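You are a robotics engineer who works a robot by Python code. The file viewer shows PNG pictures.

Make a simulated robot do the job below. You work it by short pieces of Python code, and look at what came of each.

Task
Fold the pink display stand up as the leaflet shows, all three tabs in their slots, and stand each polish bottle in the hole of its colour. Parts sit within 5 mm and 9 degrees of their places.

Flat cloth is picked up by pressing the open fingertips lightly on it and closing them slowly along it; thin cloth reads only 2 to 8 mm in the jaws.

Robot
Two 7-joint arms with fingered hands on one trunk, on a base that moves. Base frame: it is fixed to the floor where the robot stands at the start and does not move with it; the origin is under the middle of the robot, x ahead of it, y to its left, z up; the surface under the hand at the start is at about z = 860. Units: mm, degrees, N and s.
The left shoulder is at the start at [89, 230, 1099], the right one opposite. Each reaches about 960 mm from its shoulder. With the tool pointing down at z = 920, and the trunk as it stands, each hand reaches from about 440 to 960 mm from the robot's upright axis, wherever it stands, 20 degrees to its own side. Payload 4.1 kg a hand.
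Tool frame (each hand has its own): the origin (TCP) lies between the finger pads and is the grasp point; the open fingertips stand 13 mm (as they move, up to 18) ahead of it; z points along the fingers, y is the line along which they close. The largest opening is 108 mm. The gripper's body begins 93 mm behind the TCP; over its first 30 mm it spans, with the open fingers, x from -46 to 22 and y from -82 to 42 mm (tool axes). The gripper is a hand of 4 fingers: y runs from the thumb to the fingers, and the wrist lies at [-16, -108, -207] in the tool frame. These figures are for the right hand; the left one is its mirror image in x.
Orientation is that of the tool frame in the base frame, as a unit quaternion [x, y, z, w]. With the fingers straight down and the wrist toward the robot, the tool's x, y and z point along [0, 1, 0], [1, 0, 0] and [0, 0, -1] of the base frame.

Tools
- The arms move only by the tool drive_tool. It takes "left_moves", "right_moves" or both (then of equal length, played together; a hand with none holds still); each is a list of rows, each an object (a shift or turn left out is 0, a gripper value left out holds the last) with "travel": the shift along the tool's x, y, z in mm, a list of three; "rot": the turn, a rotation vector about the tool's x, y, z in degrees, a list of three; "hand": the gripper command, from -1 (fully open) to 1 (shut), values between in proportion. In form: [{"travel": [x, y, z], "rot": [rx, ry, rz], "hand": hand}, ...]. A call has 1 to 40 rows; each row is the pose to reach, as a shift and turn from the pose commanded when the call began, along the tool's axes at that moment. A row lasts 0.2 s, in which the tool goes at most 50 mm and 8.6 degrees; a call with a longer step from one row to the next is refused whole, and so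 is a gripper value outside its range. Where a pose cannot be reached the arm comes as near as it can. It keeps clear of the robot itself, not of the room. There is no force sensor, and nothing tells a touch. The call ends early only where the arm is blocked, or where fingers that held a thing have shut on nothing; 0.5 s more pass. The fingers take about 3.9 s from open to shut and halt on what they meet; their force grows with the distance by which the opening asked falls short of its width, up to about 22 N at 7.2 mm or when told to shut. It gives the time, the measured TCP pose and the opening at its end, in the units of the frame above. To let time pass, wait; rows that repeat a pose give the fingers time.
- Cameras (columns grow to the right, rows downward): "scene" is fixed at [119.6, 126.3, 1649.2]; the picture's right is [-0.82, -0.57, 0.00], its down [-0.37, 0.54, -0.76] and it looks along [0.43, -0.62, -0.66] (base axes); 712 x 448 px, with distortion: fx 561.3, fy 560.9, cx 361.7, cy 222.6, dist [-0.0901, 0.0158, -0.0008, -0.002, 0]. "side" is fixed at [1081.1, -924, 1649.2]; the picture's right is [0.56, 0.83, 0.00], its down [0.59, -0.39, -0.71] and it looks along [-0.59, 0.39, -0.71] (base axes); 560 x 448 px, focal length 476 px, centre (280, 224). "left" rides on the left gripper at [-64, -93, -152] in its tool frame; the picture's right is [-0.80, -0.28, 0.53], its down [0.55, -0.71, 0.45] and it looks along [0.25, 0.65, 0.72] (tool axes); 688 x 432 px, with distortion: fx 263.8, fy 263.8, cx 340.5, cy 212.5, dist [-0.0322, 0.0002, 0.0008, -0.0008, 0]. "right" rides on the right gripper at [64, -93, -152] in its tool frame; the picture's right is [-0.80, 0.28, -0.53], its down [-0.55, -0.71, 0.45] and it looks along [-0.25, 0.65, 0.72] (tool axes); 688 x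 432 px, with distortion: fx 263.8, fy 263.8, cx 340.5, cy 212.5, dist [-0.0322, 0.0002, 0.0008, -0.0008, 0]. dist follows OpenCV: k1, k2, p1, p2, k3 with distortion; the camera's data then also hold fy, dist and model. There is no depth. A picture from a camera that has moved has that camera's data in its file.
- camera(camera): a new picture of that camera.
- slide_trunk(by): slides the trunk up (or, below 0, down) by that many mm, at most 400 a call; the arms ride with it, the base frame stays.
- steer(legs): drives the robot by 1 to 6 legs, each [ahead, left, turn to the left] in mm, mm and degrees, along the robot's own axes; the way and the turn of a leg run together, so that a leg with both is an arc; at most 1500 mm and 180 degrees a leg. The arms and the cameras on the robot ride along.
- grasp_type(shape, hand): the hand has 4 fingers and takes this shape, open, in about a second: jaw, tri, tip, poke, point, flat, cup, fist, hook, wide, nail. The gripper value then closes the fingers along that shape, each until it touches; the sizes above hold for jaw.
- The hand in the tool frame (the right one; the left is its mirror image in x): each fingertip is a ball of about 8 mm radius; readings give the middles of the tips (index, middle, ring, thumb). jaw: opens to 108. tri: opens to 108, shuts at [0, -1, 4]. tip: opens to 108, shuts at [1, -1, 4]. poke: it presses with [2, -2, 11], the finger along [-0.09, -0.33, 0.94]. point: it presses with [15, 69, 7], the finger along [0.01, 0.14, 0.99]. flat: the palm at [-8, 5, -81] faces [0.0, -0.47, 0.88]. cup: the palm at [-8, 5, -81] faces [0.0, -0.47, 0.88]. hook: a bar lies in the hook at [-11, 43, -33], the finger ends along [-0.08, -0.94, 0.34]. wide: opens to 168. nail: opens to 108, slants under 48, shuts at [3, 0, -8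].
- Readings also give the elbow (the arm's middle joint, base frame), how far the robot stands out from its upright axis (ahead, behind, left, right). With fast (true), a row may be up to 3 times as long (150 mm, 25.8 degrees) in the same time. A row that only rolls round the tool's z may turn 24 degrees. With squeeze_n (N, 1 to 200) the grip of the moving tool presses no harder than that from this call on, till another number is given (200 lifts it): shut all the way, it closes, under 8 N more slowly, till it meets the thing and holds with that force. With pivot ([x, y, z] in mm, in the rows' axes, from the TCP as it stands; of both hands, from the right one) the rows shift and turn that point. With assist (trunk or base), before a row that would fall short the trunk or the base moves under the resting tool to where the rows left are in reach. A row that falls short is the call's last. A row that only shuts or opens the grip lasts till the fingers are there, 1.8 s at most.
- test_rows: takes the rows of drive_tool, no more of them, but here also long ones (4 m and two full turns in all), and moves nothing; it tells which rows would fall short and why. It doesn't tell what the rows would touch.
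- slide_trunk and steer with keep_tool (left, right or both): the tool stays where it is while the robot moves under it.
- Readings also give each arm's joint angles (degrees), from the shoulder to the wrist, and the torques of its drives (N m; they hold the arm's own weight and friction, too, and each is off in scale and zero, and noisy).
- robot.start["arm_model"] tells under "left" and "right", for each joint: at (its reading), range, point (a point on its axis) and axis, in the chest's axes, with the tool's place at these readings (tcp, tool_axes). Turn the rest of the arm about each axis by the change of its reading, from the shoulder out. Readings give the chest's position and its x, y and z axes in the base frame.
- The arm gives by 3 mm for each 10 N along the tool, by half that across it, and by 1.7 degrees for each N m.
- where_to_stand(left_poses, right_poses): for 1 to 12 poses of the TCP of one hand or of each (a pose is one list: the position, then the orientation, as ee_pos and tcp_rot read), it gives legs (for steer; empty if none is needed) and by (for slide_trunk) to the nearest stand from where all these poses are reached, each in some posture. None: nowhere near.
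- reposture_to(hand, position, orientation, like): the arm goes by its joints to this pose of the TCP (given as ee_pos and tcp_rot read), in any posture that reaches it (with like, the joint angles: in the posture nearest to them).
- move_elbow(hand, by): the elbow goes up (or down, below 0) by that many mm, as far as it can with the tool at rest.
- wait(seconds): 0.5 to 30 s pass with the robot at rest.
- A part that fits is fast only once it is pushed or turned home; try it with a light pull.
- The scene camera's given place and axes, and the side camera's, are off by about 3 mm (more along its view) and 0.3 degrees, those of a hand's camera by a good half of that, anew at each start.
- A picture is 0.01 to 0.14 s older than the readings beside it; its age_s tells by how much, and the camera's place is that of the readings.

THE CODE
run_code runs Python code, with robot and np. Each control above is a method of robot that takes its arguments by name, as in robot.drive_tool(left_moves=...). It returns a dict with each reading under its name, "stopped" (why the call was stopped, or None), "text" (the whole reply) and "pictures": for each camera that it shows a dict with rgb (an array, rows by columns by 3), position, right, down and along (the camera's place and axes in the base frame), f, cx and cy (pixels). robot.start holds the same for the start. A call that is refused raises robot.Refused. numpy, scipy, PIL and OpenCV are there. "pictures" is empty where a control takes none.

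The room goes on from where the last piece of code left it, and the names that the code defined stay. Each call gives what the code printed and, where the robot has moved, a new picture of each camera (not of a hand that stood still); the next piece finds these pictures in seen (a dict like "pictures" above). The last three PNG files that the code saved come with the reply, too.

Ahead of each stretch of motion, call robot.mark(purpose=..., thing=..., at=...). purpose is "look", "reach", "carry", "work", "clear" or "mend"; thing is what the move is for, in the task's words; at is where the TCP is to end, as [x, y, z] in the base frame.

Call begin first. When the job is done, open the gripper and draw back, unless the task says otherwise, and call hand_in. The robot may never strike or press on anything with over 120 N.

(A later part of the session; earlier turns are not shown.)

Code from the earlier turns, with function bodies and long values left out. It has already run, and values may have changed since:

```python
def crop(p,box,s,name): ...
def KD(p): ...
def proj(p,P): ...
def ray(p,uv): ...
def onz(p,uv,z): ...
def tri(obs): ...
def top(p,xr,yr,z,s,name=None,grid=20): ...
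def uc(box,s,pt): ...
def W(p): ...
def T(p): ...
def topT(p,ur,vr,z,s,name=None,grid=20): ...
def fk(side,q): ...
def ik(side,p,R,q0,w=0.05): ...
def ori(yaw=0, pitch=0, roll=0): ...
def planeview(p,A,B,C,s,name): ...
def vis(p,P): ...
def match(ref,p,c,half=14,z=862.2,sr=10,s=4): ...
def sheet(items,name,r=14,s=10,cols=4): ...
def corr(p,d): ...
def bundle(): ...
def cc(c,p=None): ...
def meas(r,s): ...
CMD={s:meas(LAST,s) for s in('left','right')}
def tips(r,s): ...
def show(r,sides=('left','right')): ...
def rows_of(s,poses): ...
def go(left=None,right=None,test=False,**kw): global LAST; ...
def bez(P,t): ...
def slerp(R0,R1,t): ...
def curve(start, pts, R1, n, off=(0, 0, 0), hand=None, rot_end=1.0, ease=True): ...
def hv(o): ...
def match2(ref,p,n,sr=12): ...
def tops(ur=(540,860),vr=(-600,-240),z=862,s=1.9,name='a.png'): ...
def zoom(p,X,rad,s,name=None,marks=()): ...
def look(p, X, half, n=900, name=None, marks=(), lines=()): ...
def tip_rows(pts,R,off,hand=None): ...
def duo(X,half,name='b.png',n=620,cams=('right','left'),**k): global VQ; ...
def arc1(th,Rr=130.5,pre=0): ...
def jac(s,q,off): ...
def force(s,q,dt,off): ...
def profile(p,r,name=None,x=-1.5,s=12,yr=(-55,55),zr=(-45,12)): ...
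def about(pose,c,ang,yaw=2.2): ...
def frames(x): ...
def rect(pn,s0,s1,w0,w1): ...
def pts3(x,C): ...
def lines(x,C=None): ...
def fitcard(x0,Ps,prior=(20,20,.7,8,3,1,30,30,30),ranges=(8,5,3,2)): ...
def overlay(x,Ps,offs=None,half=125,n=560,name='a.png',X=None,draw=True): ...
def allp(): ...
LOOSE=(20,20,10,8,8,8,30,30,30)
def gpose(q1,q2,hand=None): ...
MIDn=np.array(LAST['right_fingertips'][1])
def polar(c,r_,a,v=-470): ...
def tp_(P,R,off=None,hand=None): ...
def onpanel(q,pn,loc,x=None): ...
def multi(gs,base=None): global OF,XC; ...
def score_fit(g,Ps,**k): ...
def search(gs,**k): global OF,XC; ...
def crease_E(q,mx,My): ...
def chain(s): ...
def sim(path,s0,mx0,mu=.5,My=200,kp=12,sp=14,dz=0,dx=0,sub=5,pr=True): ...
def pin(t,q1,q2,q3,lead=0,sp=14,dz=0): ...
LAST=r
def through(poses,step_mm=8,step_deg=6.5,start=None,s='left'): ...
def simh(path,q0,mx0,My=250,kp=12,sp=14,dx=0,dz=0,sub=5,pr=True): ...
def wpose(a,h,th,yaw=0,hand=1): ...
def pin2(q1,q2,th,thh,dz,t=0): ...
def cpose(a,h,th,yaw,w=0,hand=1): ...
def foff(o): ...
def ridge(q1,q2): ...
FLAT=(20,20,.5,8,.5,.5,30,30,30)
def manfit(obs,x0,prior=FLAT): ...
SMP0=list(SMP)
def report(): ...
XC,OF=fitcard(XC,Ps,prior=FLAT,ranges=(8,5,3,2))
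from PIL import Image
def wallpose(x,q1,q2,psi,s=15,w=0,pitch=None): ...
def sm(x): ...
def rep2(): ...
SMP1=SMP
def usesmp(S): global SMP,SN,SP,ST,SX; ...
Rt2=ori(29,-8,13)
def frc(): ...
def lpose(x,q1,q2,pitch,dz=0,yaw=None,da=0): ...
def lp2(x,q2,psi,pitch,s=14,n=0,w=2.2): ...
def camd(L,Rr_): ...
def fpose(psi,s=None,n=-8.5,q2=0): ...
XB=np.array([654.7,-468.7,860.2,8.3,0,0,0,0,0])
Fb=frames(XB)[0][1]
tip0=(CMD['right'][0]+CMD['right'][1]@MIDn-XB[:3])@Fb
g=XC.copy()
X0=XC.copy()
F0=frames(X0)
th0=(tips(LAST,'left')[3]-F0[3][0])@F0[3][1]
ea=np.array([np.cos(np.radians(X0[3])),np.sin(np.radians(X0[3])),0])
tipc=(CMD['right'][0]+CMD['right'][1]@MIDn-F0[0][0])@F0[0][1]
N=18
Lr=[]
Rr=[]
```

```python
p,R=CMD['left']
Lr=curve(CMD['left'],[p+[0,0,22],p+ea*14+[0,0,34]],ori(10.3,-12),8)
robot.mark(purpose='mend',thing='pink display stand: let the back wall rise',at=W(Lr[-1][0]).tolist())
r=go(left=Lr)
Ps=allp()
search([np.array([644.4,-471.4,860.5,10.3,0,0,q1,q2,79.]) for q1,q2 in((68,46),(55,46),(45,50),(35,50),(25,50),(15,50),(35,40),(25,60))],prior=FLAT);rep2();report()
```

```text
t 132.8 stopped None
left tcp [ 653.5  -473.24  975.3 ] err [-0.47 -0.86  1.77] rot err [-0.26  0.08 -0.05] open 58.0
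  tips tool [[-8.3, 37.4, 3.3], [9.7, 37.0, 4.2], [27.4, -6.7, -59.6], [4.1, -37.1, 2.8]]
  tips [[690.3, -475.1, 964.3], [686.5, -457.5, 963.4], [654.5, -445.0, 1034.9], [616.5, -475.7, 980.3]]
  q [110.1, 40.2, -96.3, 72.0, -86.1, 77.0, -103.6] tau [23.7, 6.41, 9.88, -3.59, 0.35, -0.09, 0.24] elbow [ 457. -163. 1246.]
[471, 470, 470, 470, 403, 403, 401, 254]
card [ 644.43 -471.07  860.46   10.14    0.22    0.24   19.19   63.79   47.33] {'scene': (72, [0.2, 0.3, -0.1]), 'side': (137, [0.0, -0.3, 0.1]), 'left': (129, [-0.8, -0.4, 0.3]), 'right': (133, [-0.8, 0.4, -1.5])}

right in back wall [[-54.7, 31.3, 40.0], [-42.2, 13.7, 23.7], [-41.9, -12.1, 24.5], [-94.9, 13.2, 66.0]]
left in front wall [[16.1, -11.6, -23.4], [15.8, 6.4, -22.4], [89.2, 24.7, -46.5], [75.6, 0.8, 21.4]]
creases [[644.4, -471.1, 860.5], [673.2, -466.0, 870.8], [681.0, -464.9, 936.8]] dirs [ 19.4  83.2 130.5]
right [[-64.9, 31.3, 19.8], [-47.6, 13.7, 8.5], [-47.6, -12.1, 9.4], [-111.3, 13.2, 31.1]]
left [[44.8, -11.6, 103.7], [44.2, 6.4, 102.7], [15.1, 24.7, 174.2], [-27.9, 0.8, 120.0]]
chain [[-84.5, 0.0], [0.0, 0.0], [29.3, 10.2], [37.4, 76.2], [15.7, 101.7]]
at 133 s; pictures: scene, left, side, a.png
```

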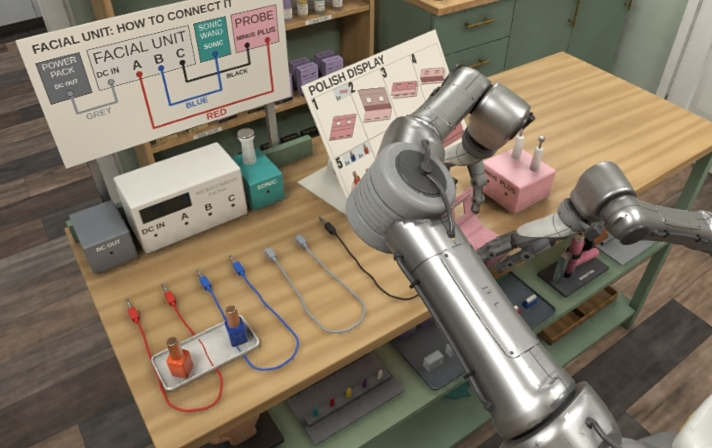

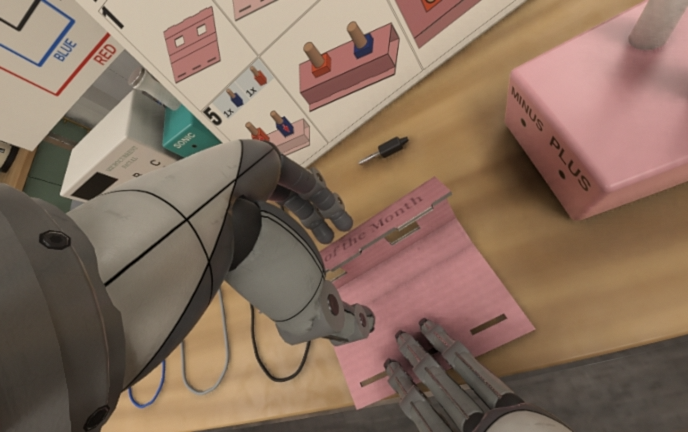

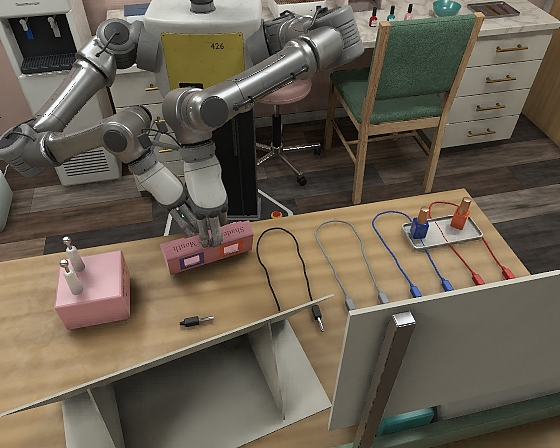

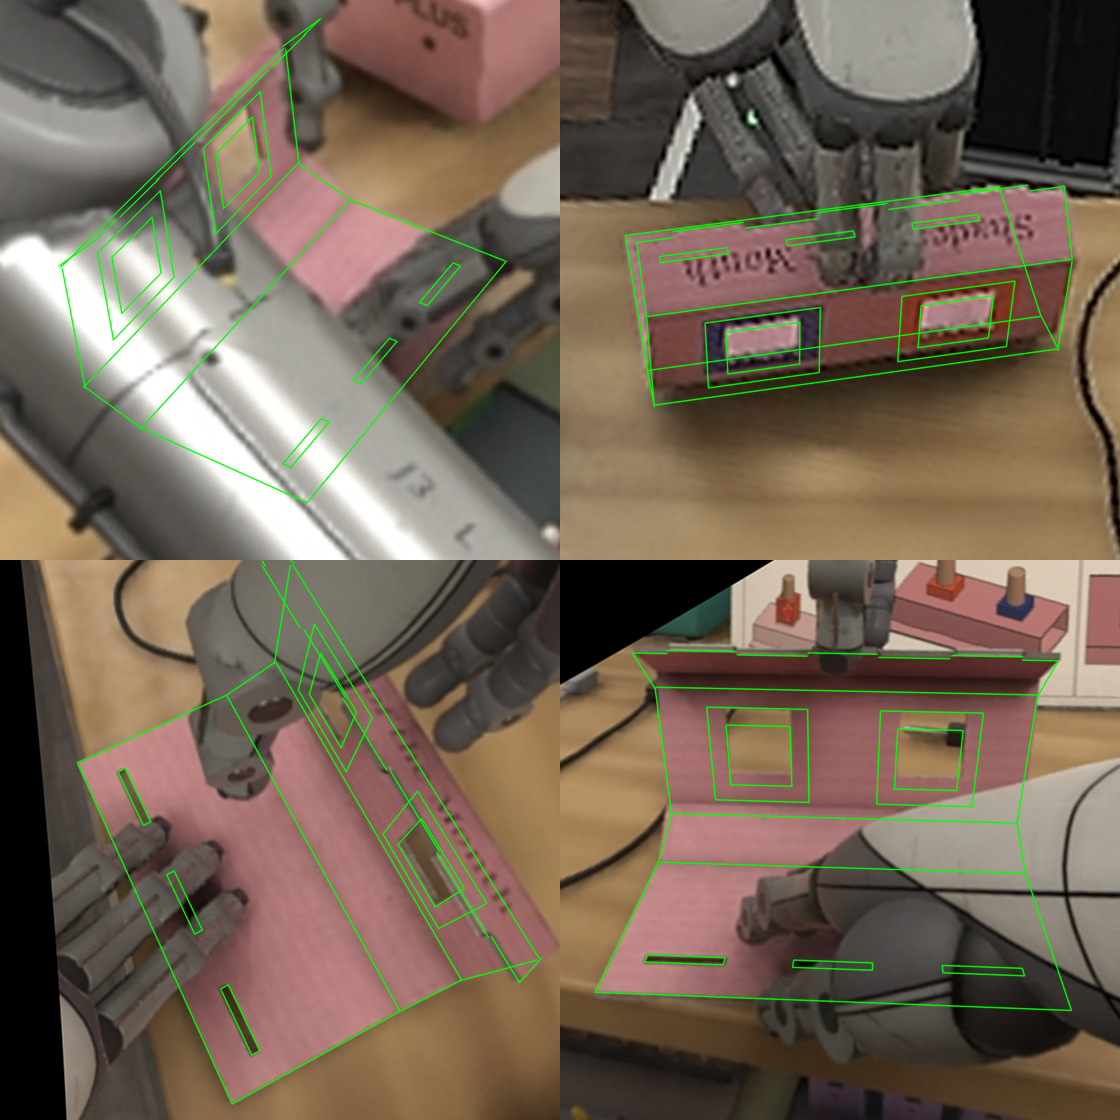

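```python
usesmp(SMP0)
search([np.array([644.4,-471.4,860.5,10.3,0,0,q1,th-q1,q3]) for q1 in(28,36) for th in(66,72) for q3 in(70,80)],prior=FLAT);rep2();report()
```

```text
[547, 547, 547, 547, 547, 547, 547, 547]
card [ 643.92 -471.32  860.26   10.2    -0.25    0.19   37.26   36.88   72.26] {'scene': (85, [0.1, 0.2, -0.2]), 'side': (143, [0.2, -0.2, -0.1]), 'left': (140, [-0.3, 0.1, 0.1]), 'right': (179, [-1.5, -0.2, -0.4])}

right in back wall [[-39.5, 31.5, 54.5], [-32.5, 13.9, 35.1], [-31.9, -11.9, 35.9], [-69.9, 13.5, 91.4]]
left in front wall [[10.5, -11.6, -18.8], [10.5, 6.4, -17.7], [74.6, 24.6, -60.7], [79.9, 0.9, 8.4]]
creases [[643.9, -471.3, 860.3], [668.3, -467.0, 878.9], [686.5, -463.9, 942.8]] dirs [ 37.   73.9 146.1]
right [[-64.4, 31.5, 19.5], [-47.1, 13.9, 8.3], [-47.1, -11.9, 9.2], [-111.0, 13.5, 30.4]]
left [[44.5, -11.6, 104.2], [43.9, 6.4, 103.3], [14.3, 24.6, 174.6], [-28.3, 0.9, 120.0]]
chain [[-84.5, 0.0], [0.0, 0.0], [24.7, 18.8], [42.8, 82.7], [14.9, 101.3]]
at 133 s; pictures: a.png
```

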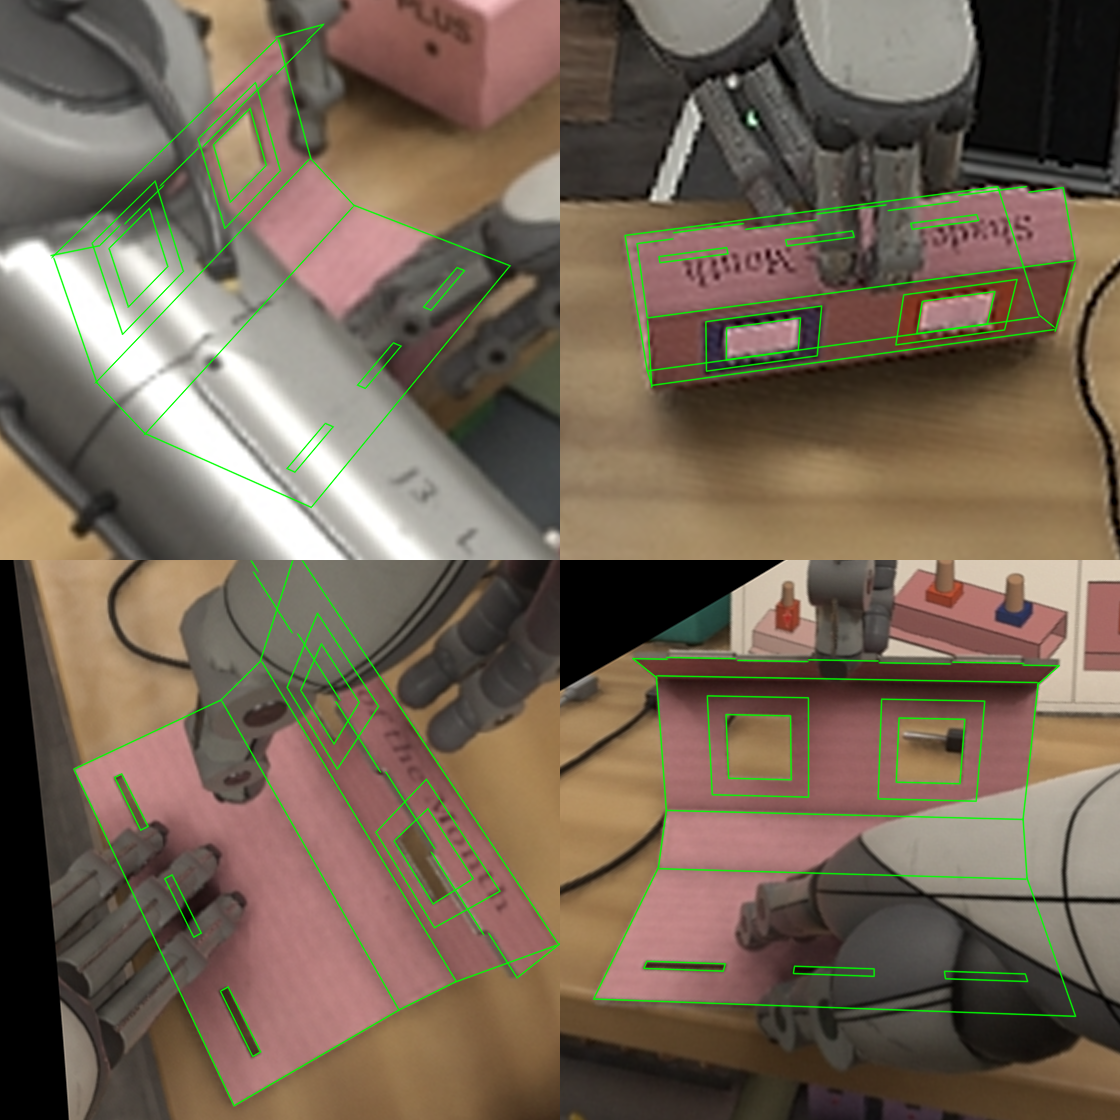

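```python
XB=np.array([644.1,-471.3,860.3,10.2,0,0,0,0,0]);Fb=frames(XB)[0][1]
Rt3=CMD['right'][1];tip0=(CMD['right'][0]+Rt3@MIDn-XB[:3])@Fb;print(tip0)
Rr=[(onpanel([0,0,0],0,l,XB)-Rt3@MIDn,Rt3,None) for l in[(tip0[0]-1,13.5,11.5),(-54,13.4,13),(-62,13.2,13),(-70,13,13),(-76,13,12.5),(-78.5,13,11),(-79,13,7),(-79.5,13,4)]]
FO58=np.array([0,37,4])
def tpose(q1,q2,d,n=-9,pitch=-12,off=FO58,x=None,hand=None):
    x=XB if x is None else x;R=ori(x[3],pitch);return (onpanel([q1,q2,72],2,(d,0,n),x)-R@off,R,hand)
pe=tpose(37.3,36.7,51,n=-13)
f0=CMD['left'][0]+CMD['left'][1]@FO58;f1=pe[0]+pe[1]@FO58
Lr=curve(CMD['left'],[f0+ea*22+[0,0,-4],f1+ea*10+[0,0,14],f1],pe[1],8,off=FO58)
print([((p+R@FO58-XB[:3])@Fb).round().tolist() for p,R,_ in Lr])
robot.mark(purpose='reach',thing='top panel and front lip of the pink display stand',at=W(Lr[-1][0]).tolist())
r=go(left=Lr,right=Rr)
Ps=allp()
search([XC],prior=FLAT);report()
```

```text
[-47.36  13.59   6.83]
[[48.0, -3.0, 101.0], [53.0, -3.0, 99.0], [58.0, -2.0, 94.0], [60.0, -1.0, 86.0], [59.0, -1.0, 78.0], [56.0, -0.0, 72.0], [53.0, -0.0, 67.0], [51.0, -0.0, 64.0]]
t 134.9 stopped None
left tcp [ 659.16 -469.57  937.4 ] err [-0.54 -1.07  1.27] rot err [-0.22 -0.07  0.05] open 58.0
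  tips tool [[-8.3, 37.4, 3.3], [9.7, 37.0, 4.2], [27.4, -6.7, -59.6], [4.1, -37.1, 2.8]]
  tips [[696.0, -471.4, 926.5], [692.2, -453.8, 925.6], [660.0, -441.3, 997.0], [622.1, -472.1, 942.3]]
  q [107.3, 39.7, -97.2, 72.9, -88.4, 74.2, -102.1] tau [23.25, 6.55, 10.06, -3.4, 0.46, -0.04, 0.2] elbow [ 464. -163. 1229.]
right tcp [ 454.49 -518.46  864.5 ] err [-1.02  0.29  2.07] rot err [ 0.05 -0.77  0.1 ] open 0.0
  tips tool [[13.1, 104.3, -25.7], [-10.3, 116.6, -22.6], [-35.3, 106.9, -26.8], [13.7, 53.4, -30.0]]
  tips [[542.5, -457.1, 878.9], [563.5, -470.4, 869.3], [568.1, -497.1, 869.2], [499.9, -483.2, 889.7]]
  q [54.5, 44.4, -45.3, 131.6, 67.2, -82.9, 48.1] tau [17.52, 6.39, 4.99, 0.75, -0.65, 0.06, -0.06] elbow [ 250. -879.  942.]
[530]
card [ 640.11 -472.06  860.2    11.03   -0.21    0.12   36.87   37.34   71.68] {'scene': (65, [0.0, 0.3, -0.3]), 'side': (128, [0.1, -0.0, -0.1]), 'left': (153, [-0.0, -0.5, -0.2]), 'right': (184, [-1.1, -1.2, 0.2])}

right [[-93.0, 33.4, 18.3], [-74.9, 16.4, 8.8], [-75.5, -10.8, 8.7], [-139.9, 16.0, 29.0]]
left [[54.7, -9.9, 66.5], [54.4, 8.1, 65.6], [24.8, 26.6, 136.8], [-17.9, 3.6, 82.1]]
chain [[-84.5, 0.0], [0.0, 0.0], [24.8, 18.6], [42.9, 82.6], [15.2, 101.4]]
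at 135 s; pictures: scene, right, left, side, a.png
```

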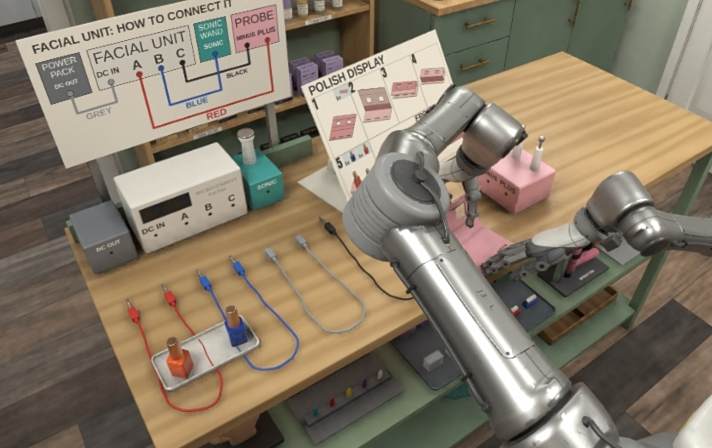

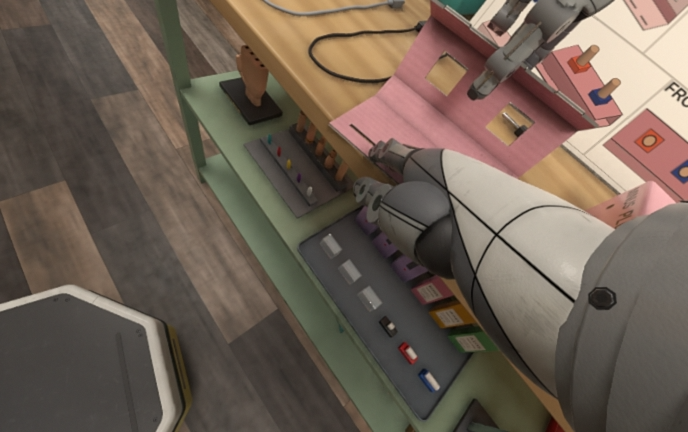

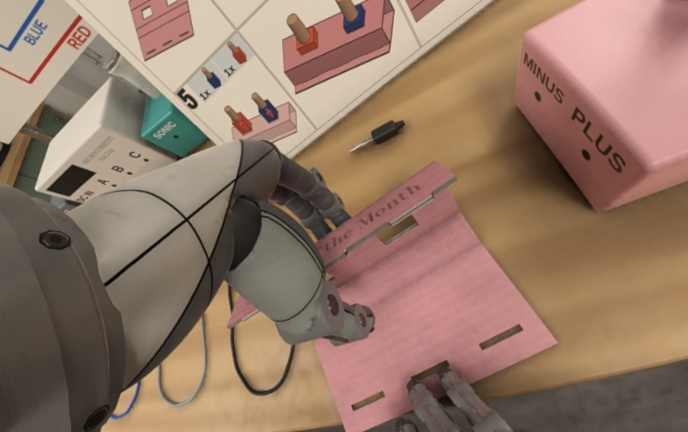

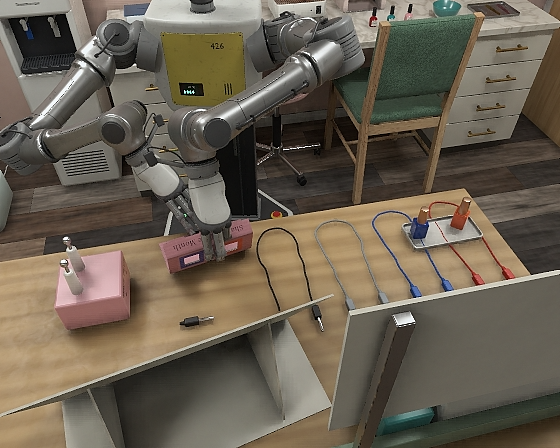

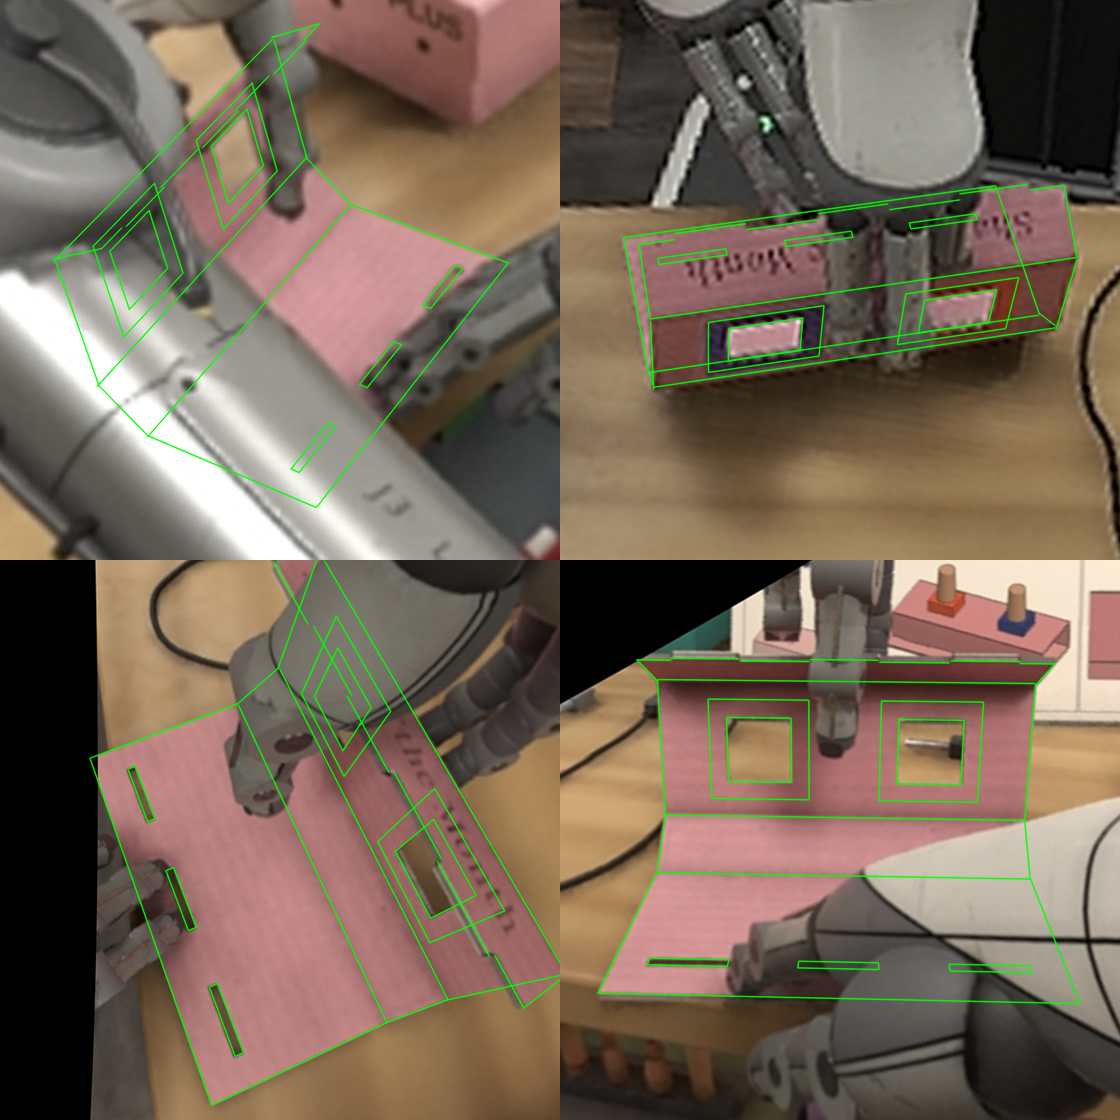

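```python
XB=np.array([640.1,-472.1,860.3,11,0,0,0,0,0]);Fb=frames(XB)[0][1];ea,ew=Fb[:,0],Fb[:,1]
TAU0={s:np.array(LAST[s+'_joint torques']) for s in('left','right')}
def dd(q1,q2): return 52-8*np.radians(q1+q2-74)*1.2
way=[tpose(q1,q2,dd(q1,q2)) for q1,q2 in[(38,37),(49,45),(60,55),(68,68),(68,82),(63,94)]]
Lr=through(way,step_mm=8)
Lr=[(p,R,hv(40) if i>=len(Lr)-3 else None) for i,(p,R,h) in enumerate(Lr)]
for k,i in enumerate(range(len(Lr)-3,len(Lr))): Lr[i]=(Lr[i][0]+Lr[i][1]@np.array([0,3.*(k+1),0]),Lr[i][1],Lr[i][2])
print(len(Lr),camd(Lr[-1],CMD['right']))
robot.mark(purpose='work',thing='pink display stand: fold the top over',at=W(Lr[-1][0]).tolist())
r=go(left=Lr)
Ps=allp();usesmp(SMP1)
search([np.r_[XB[:6],q1,th-q1,72] for q1,th in((63,157),(72,158),(80,160))],prior=FLAT);report();frc()
```

```text
13 124
t 138.0 stopped None
left tcp [ 596.22 -481.41  922.6 ] err [-0.66 -0.91  1.78] rot err [-0.06 -0.12 -0.19] open 39.8
  tips tool [[-9.6, 28.3, 3.2], [10.2, 24.2, 2.1], [26.9, -7.3, -62.0], [-0.2, -18.2, 0.3]]
  tips [[624.6, -485.8, 913.7], [617.1, -467.0, 915.5], [596.7, -453.8, 984.7], [578.7, -485.0, 926.1]]
  q [109.7, 39.8, -98.4, 84.4, -89.5, 74.4, -90.0] tau [18.79, 5.65, 7.9, -2.18, 0.13, 0.01, 0.15] elbow [ 458. -163. 1245.]
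[367, 367, 355]
card [ 639.66 -471.6   860.34   11.35    0.46    0.27   93.21   62.94   88.51] {'scene': (78, [0.3, 0.4, -0.2]), 'side': (93, [0.0, -0.2, 0.1]), 'left': (97, [-0.6, -1.4, -1.3]), 'right': (99, [-1.1, 0.1, 0.6])}

right [[-91.4, 32.7, 20.4], [-74.6, 14.9, 8.8], [-76.9, -12.1, 9.4], [-138.4, 15.7, 31.1]]
left [[-17.2, -10.7, 53.5], [-20.7, 9.2, 55.3], [-37.6, 26.5, 124.6], [-61.9, -0.8, 66.2]]
chain [[-84.5, 0.0], [0.0, 0.0], [-1.7, 31.0], [-62.6, 57.8], [-76.9, 27.6]]
left [-1.2 -0.2  7.3]
right [-0.1 -0.5  2.4]
at 139 s; pictures: scene, left, side, a.png
```

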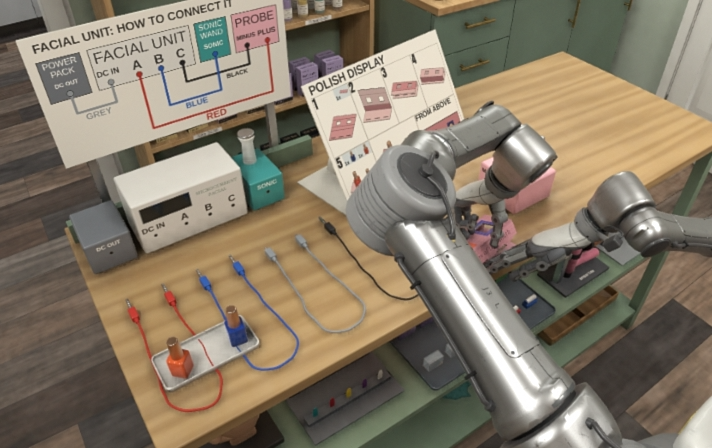

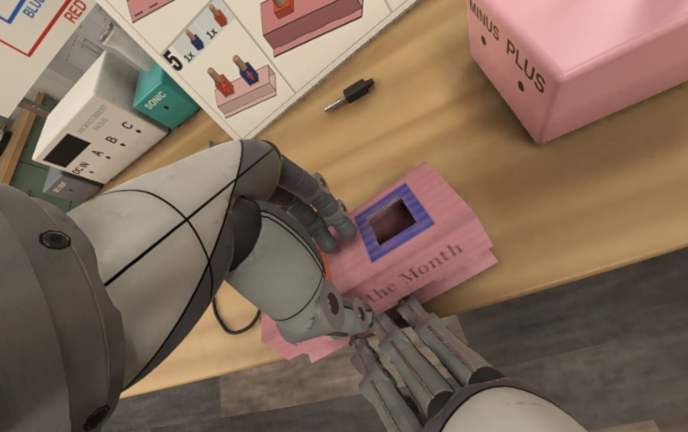

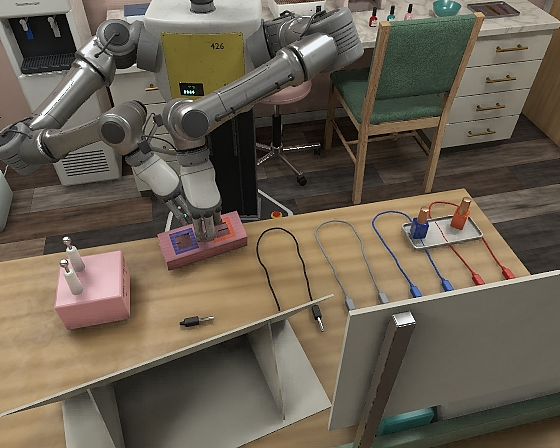

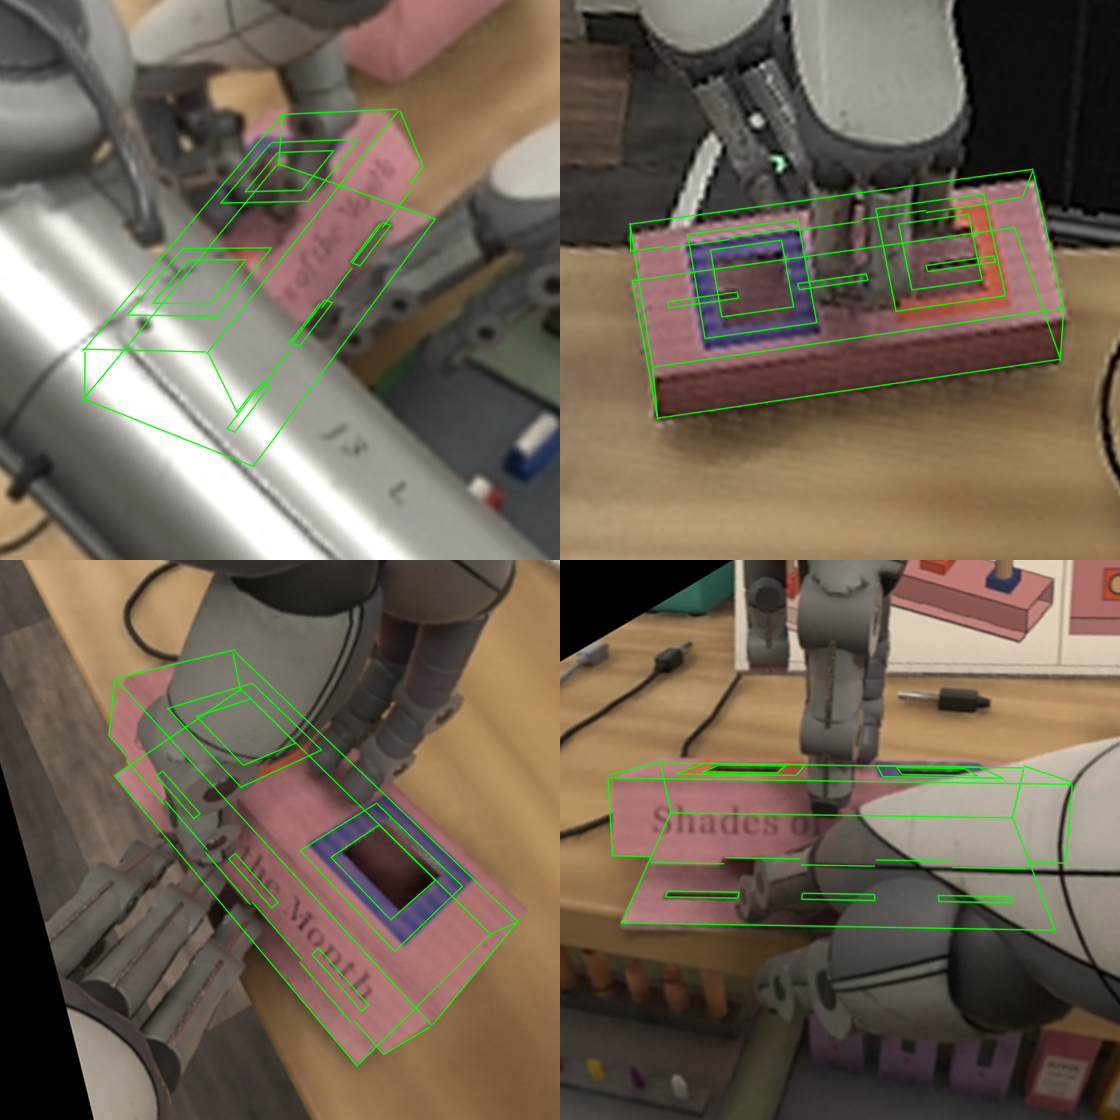

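```python
search([np.r_[XB[:6],q1,th-q1,q3] for q1 in(85,95) for th in(162,170) for q3 in(65,80)],prior=FLAT);report();rep2()
duo(XB[:3]-ea*55+[0,0,25],105,cams=('right','left','scene','side'),n=600)
```

```text
[367, 367, 367, 367, 360, 360, 358, 314]
card [ 639.63 -471.6   860.31   11.36    0.41    0.28   93.13   62.99   88.39] {'scene': (78, [0.3, 0.4, -0.2]), 'side': (93, [0.0, -0.2, 0.1]), 'left': (97, [-0.5, -1.4, -1.3]), 'right': (99, [-1.1, 0.1, 0.6])}

right [[-91.4, 32.7, 20.3], [-74.6, 14.9, 8.7], [-76.9, -12.1, 9.3], [-138.4, 15.7, 31.0]]
left [[-17.2, -10.7, 53.5], [-20.8, 9.2, 55.3], [-37.7, 26.5, 124.6], [-61.9, -0.8, 66.2]]
chain [[-84.5, 0.0], [0.0, 0.0], [-1.7, 31.0], [-62.5, 57.9], [-76.9, 27.6]]
right in back wall [[25.3, 32.7, 90.1], [12.8, 14.9, 74.0], [13.5, -12.1, 76.2], [38.5, 15.7, 136.5]]
left in front wall [[-15.6, -10.7, 42.8], [-15.7, 9.2, 38.8], [-70.9, 26.5, -6.3], [-7.8, -0.8, -3.0]]
creases [[639.6, -471.6, 860.3], [637.8, -472.1, 891.3], [578.0, -484.3, 917.7]] dirs [ 93.5 156.5 244.9]
at 139 s; pictures: a.png, b.png
```

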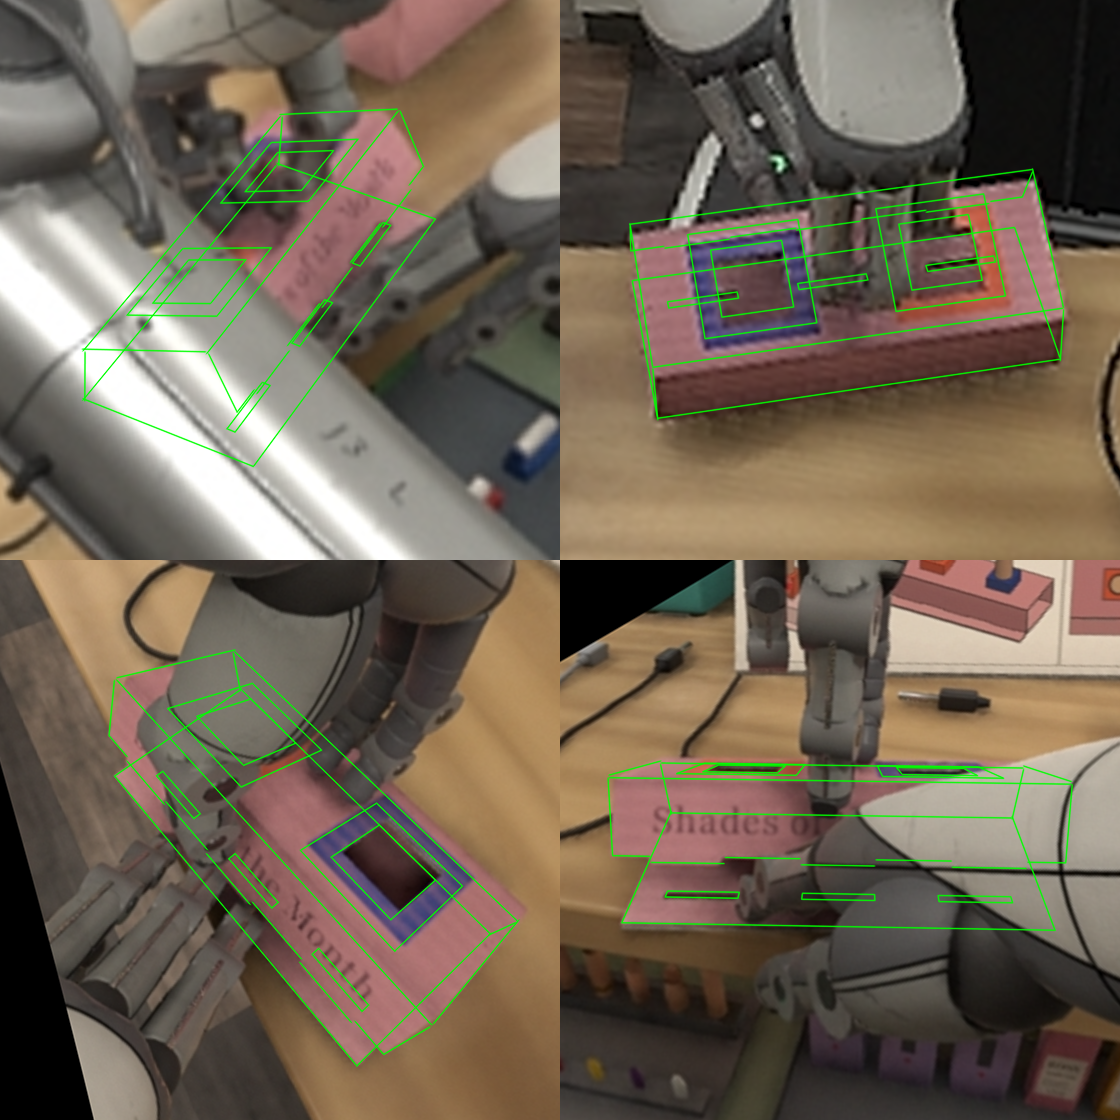

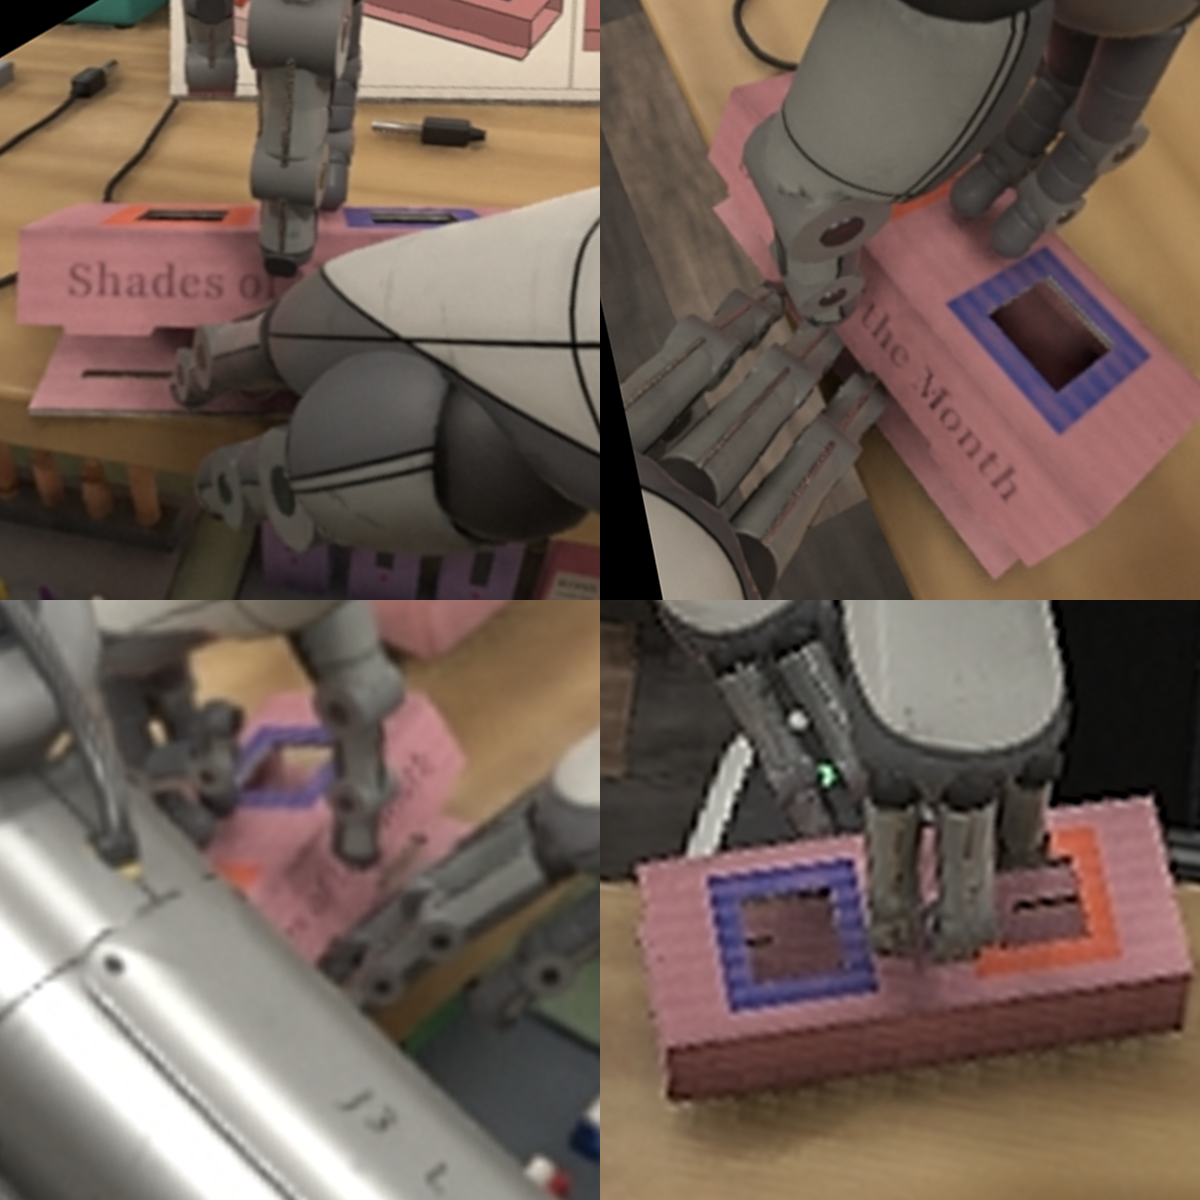

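```python
obs=[(VQ['side'],(37,265),3,0,-90),(VQ['side'],(551,197),3,0,90),(VQ['side'],(65,445),2,0,-90),(VQ['side'],(588,375),2,0,90),(VQ['side'],(68,501),1,0,-90),(VQ['side'],(581,430),1,0,90),
(VQ['left'],(492,526),3,0,-90),(VQ['left'],(424,567),3,31,-90),(VQ['left'],(395,578),0,-84.5,-90),(VQ['left'],(133,88),3,0,90),(VQ['left'],(108,155),3,31,90),(VQ['left'],(113,209),0,-84.5,90),
(VQ['left'],(346,302),2,57.6,-17.4),(VQ['left'],(461,436),2,57.6,-66),(VQ['left'],(551,356),2,9,-66),
(VQ['right'],(20,229),3,0,90),(VQ['right'],(18,323),3,31,90),(VQ['right'],(30,410),0,-84.5,90),(VQ['right'],(74,203),2,0,90)]
XM=manfit(obs,XC)
XC,OF=fitcard(XM,Ps,prior=FLAT,ranges=(3,2));overlay(XC,Ps,OF)
c=robot.camera(camera='left');print([k for k in c]);
if 'left_fingertips' in c: LAST=c;print(c['left_fingertips'])
report();rep2()
```

```text
[ 639.86 -472.19  860.07   11.26    0.56    0.11   84.2    74.28   73.8 ] [0.14 0.39 0.14 0.94 0.36 0.91 1.73 0.43 0.62 0.57 0.62 1.   0.4  2.27 1.79 1.   0.8  1.26 4.  ]
card [ 639.86 -471.56  860.03   11.4    -0.07    0.23   82.36   76.23   74.56] {'scene': (74, [0.2, 0.4, -0.2]), 'side': (89, [0.0, -0.3, 0.0]), 'left': (90, [-0.8, -1.4, -0.8]), 'right': (98, [-0.8, 0.9, -0.6])}
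['stopped', 'text', 'taken', 'pictures']
right [[-91.8, 32.7, 19.8], [-74.9, 15.0, 8.4], [-77.2, -12.0, 9.0], [-138.8, 15.8, 30.2]]
left [[-17.9, -10.7, 53.6], [-21.4, 9.1, 55.5], [-39.0, 26.4, 124.6], [-62.7, -0.8, 66.0]]
chain [[-84.5, 0.0], [0.0, 0.0], [4.1, 30.7], [-57.8, 55.0], [-77.9, 28.2]]
right in back wall [[7.5, 32.7, 93.6], [-1.6, 15.0, 75.3], [-1.4, -12.0, 77.7], [11.4, 15.8, 141.6]]
left in front wall [[-22.9, -10.7, 32.8], [-22.2, 9.1, 28.8], [-66.9, 26.4, -26.7], [-5.8, -0.8, -10.5]]
creases [[639.9, -471.6, 860.0], [644.0, -470.9, 890.7], [583.3, -483.2, 915.1]] dirs [ 82.3 158.5 233.1]
at 139 s; pictures: a.png
```

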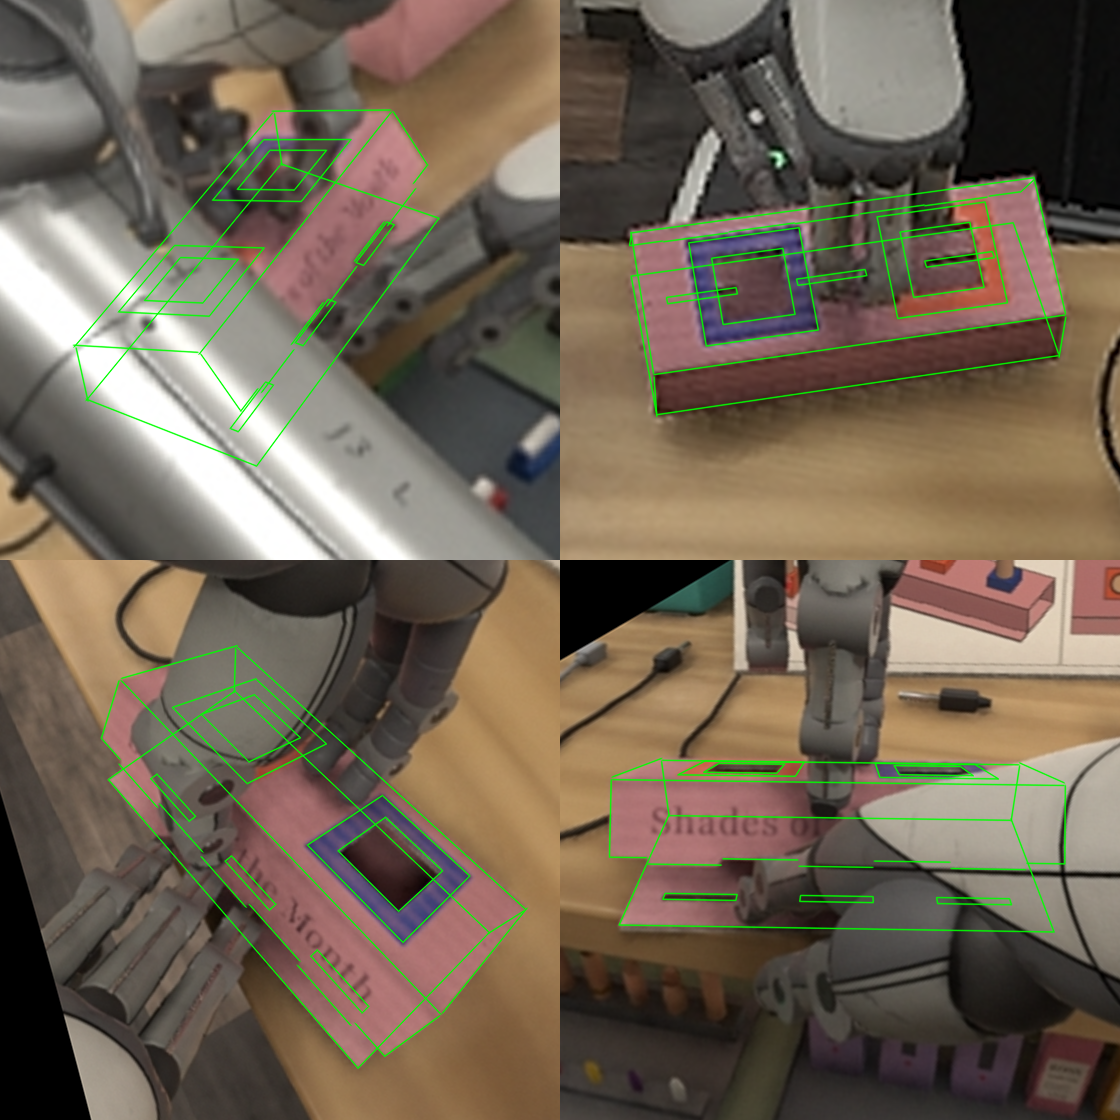

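```python
from PIL import ImageDraw
ims=[]
for k in range(2):
    c=robot.camera(camera='left');print(c['text'][:300],c['taken'])
    P_=cc('left');im=Image.fromarray(P_['rgb']).resize((1376,864),Image.LANCZOS);d=ImageDraw.Draw(im)
    p,R=meas(LAST,'left')
    for X,col in [(t,'lime') for t in tips(LAST,'left')]+[(p+R@np.array([2,-28,3.]),'red'),(p+R@np.array([4,-37,3.]),'blue')]:
        u,v=proj(P_,W(X))*2+.5;d.ellipse([u-4,v-4,u+4,v+4],outline=col,width=2)
    ims.append(np.array(im.crop((450,280,1050,800))))
Image.fromarray(np.hstack(ims)).save('c.png')
```

```text
taken 
taken
at 139 s; pictures: c.png
```

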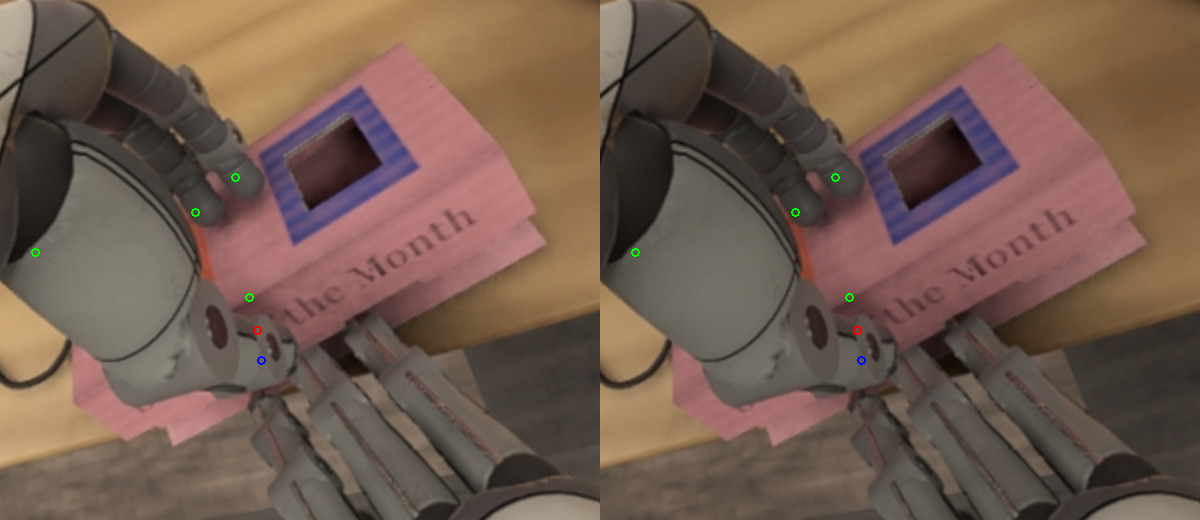

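```python
from scipy.optimize import minimize
def ch2(q):
    a=np.radians(np.cumsum(q));return np.vstack([[0,0],np.cumsum(np.c_[np.cos(a),np.sin(a)]*np.array([31,66.5,33.5])[:,None],0)])
def segd(c,P):
    d=[]
    for a,b in zip(P,P[1:]):
        t=np.clip((c-a)@(b-a)/((b-a)@(b-a)),0,1);d.append(np.linalg.norm(c-a-t*(b-a)))
    return min(d)
def En(q,balls,r0=(37,37,73),k=(2.8,3.1,2.8)):
    x=np.abs(q-np.array(r0));e=np.where(x<50,.5*x*x,1250+50*(x-50)+.18*(x-50)**2)*np.array(k)*np.pi/180;P=ch2(q)
    return e.sum()+sum(2.0*max(0,9-segd(b,P))**2 for b in balls)+5*max(0,1-P[3,1])**2
def relax(q,balls):
    for _ in range(40):
        qn=minimize(En,q,args=(balls,),method='L-BFGS-B',bounds=[(v-1.5,v+1.5) for v in q]).x
        if np.abs(qn-q).max()<.05:break
        q=qn
    return qn
def hand2(Th,pitch,sp):
    c,s=np.cos(np.radians(pitch)),np.sin(np.radians(pitch));return [np.array(Th,float),np.array(Th)+sp*np.array([c,s])+np.array([s,-c])]
def run2(way,q):
    for a,b in zip(way,way[1:]):
        for t in np.linspace(0,1,7)[1:]:
            w=np.array(a)*(1-t)+np.array(b)*t;B=hand2(w[:2],w[2],w[3])+[w[4:6]+k*np.array([-.8,.6])*6 for k in range(4)]
            q=relax(q,B)
            if t in(.5,1):P=ch2(q);print(w.round(1),'F',B[1].round(1),'q',q.round(),'ridge',P[2].round(1),'end',P[3].round(1),'pen',[round(9-segd(b,P),1) for b in B[:4]])
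    return q
way=[(-73,62.5,-12,55,-72,8),(-68,67,-21,55,-72,8),(-58,65,-21,55,-72,8),(-46,60,-18,57,-72,8),(-44,58,-22,62,-72,8),(-44,57,-26,62,-80,11),(-45,52,-26,62,-92,11),(-47,43,-23,62,-92,11),(-47,43,-23,62,-74,11),(-47,41,-23,62,-74,11)]
run2(way,np.array([83,75,73.]))
```

```text
[-70.5  64.8 -16.5  55.  -72.    8. ] F [-18.   48.2] q [88. 68. 73.] ridge [-59.9  58. ] end [-81.8  32.7] pen [np.float64(-3.5), np.float64(1.0), np.float64(-17.5), np.float64(-12.6)]
[-68.  67. -21.  55. -72.   8.] F [-17.   46.4] q [91. 66. 73.] ridge [-62.1  56.5] end [-83.4  30.7] pen [np.float64(-3.0), np.float64(1.1), np.float64(-16.4), np.float64(-11.2)]
[-63.  66. -21.  55. -72.   8.] F [-12.   45.4] q [88. 68. 73.] ridge [-59.9  57.7] end [-81.7  32.3] pen [np.float64(0.1), np.float64(1.1), np.float64(-17.1), np.float64(-12.2)]
[-58.  65. -21.  55. -72.   8.] F [-7.  44.4] q [83. 74. 73.] ridge [-57.7  56.3] end [-79.   30.5] pen [np.float64(0.3), np.float64(0.6), np.float64(-14.6), np.float64(-10.1)]
[-52.   62.5 -19.5  56.  -72.    8. ] F [ 0.5 42.9] q [84. 74. 73.] ridge [-58.2  55.8] end [-79.3  29.8] pen [np.float64(0.5), np.float64(-1.1), np.float64(-14.0), np.float64(-9.4)]
[-46.  60. -18.  57. -72.   8.] F [ 7.9 41.4] q [84. 74. 73.] ridge [-58.4  55.9] end [-79.5  29.9] pen [np.float64(0.5), np.float64(-2.6), np.float64(-14.1), np.float64(-9.5)]
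[-45.   59.  -20.   59.5 -72.    8. ] F [10.6 37.7] q [84. 74. 73.] ridge [-58.8  55.3] end [-79.7  29.2] pen [np.float64(0.5), np.float64(-1.2), np.float64(-13.5), np.float64(-8.8)]
[-44.  58. -22.  62. -72.   8.] F [13.1 33.8] q [85. 74. 73.] ridge [-59.2  54.8] end [-79.8  28.4] pen [np.float64(0.5), np.float64(-1.7), np.float64(-12.9), np.float64(-8.1)]
[-44.   57.5 -24.   62.  -76.    9.5] F [12.2 31.4] q [85. 74. 73.] ridge [-59.5  54.3] end [-80.   27.8] pen [np.float64(0.5), np.float64(-0.5), np.float64(-9.7), np.float64(-5.7)]
[-44.  57. -26.  62. -80.  11.] F [11.3 28.9] q [86. 74. 73.] ridge [-60.   53.9] end [-80.2  27.2] pen [np.float64(0.5), np.float64(0.0), np.float64(-7.2), np.float64(-4.4)]
[-44.5  54.5 -26.   62.  -86.   11. ] F [10.8 26.4] q [86. 76. 73.] ridge [-61.5  51.1] end [-80.5  23.5] pen [np.float64(0.6), np.float64(-0.1), np.float64(-4.6), np.float64(-4.6)]
[-45.  52. -26.  62. -92.  11.] F [10.3 23.9] q [88. 77. 73.] ridge [-63.2  48.2] end [-81.   19.8] pen [np.float64(0.6), np.float64(-0.5), np.float64(-5.1), np.float64(-7.7)]
[-46.   47.5 -24.5  62.  -92.   11. ] F [10.  20.9] q [92. 78. 73.] ridge [-66.4  42.7] end [-81.7  12.9] pen [np.float64(0.7), np.float64(-1.6), np.float64(-1.5), np.float64(-6.2)]
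[-47.  43. -23.  62. -92.  11.] F [ 9.7 17.9] q [95. 80. 73.] ridge [-69.2  36.6] end [-81.7   5.6] pen [np.float64(0.7), np.float64(-2.3), np.float64(-2.6), np.float64(-8.4)]
[-47.  43. -23.  62. -83.  11.] F [ 9.7 17.9] q [90. 86. 78.] ridge [-66.3  36.2] end [-75.8   4. ] pen [np.float64(0.7), np.float64(-0.7), np.float64(0.1), np.float64(-5.5)]
[-47.  43. -23.  62. -74.  11.] F [ 9.7 17.9] q [86. 90. 91.] ridge [-64.2  35.8] end [-65.9   2.3] pen [np.float64(0.6), np.float64(0.6), np.float64(0.5), np.float64(-4.5)]
[-47.  42. -23.  62. -74.  11.] F [ 9.7 16.9] q [86. 91. 90.] ridge [-64.2  34.5] end [-66.   1.] pen [np.float64(0.6), np.float64(0.6), np.float64(0.5), np.float64(-4.5)]
[-47.  41. -23.  62. -74.  11.] F [ 9.7 15.9] q [85. 92. 89.] ridge [-64.   34.2] end [-66.2   0.8] pen [np.float64(1.4), np.float64(0.6), np.float64(0.5), np.float64(-4.5)]
at 139 s; pictures: none, as the robot has not moved
```

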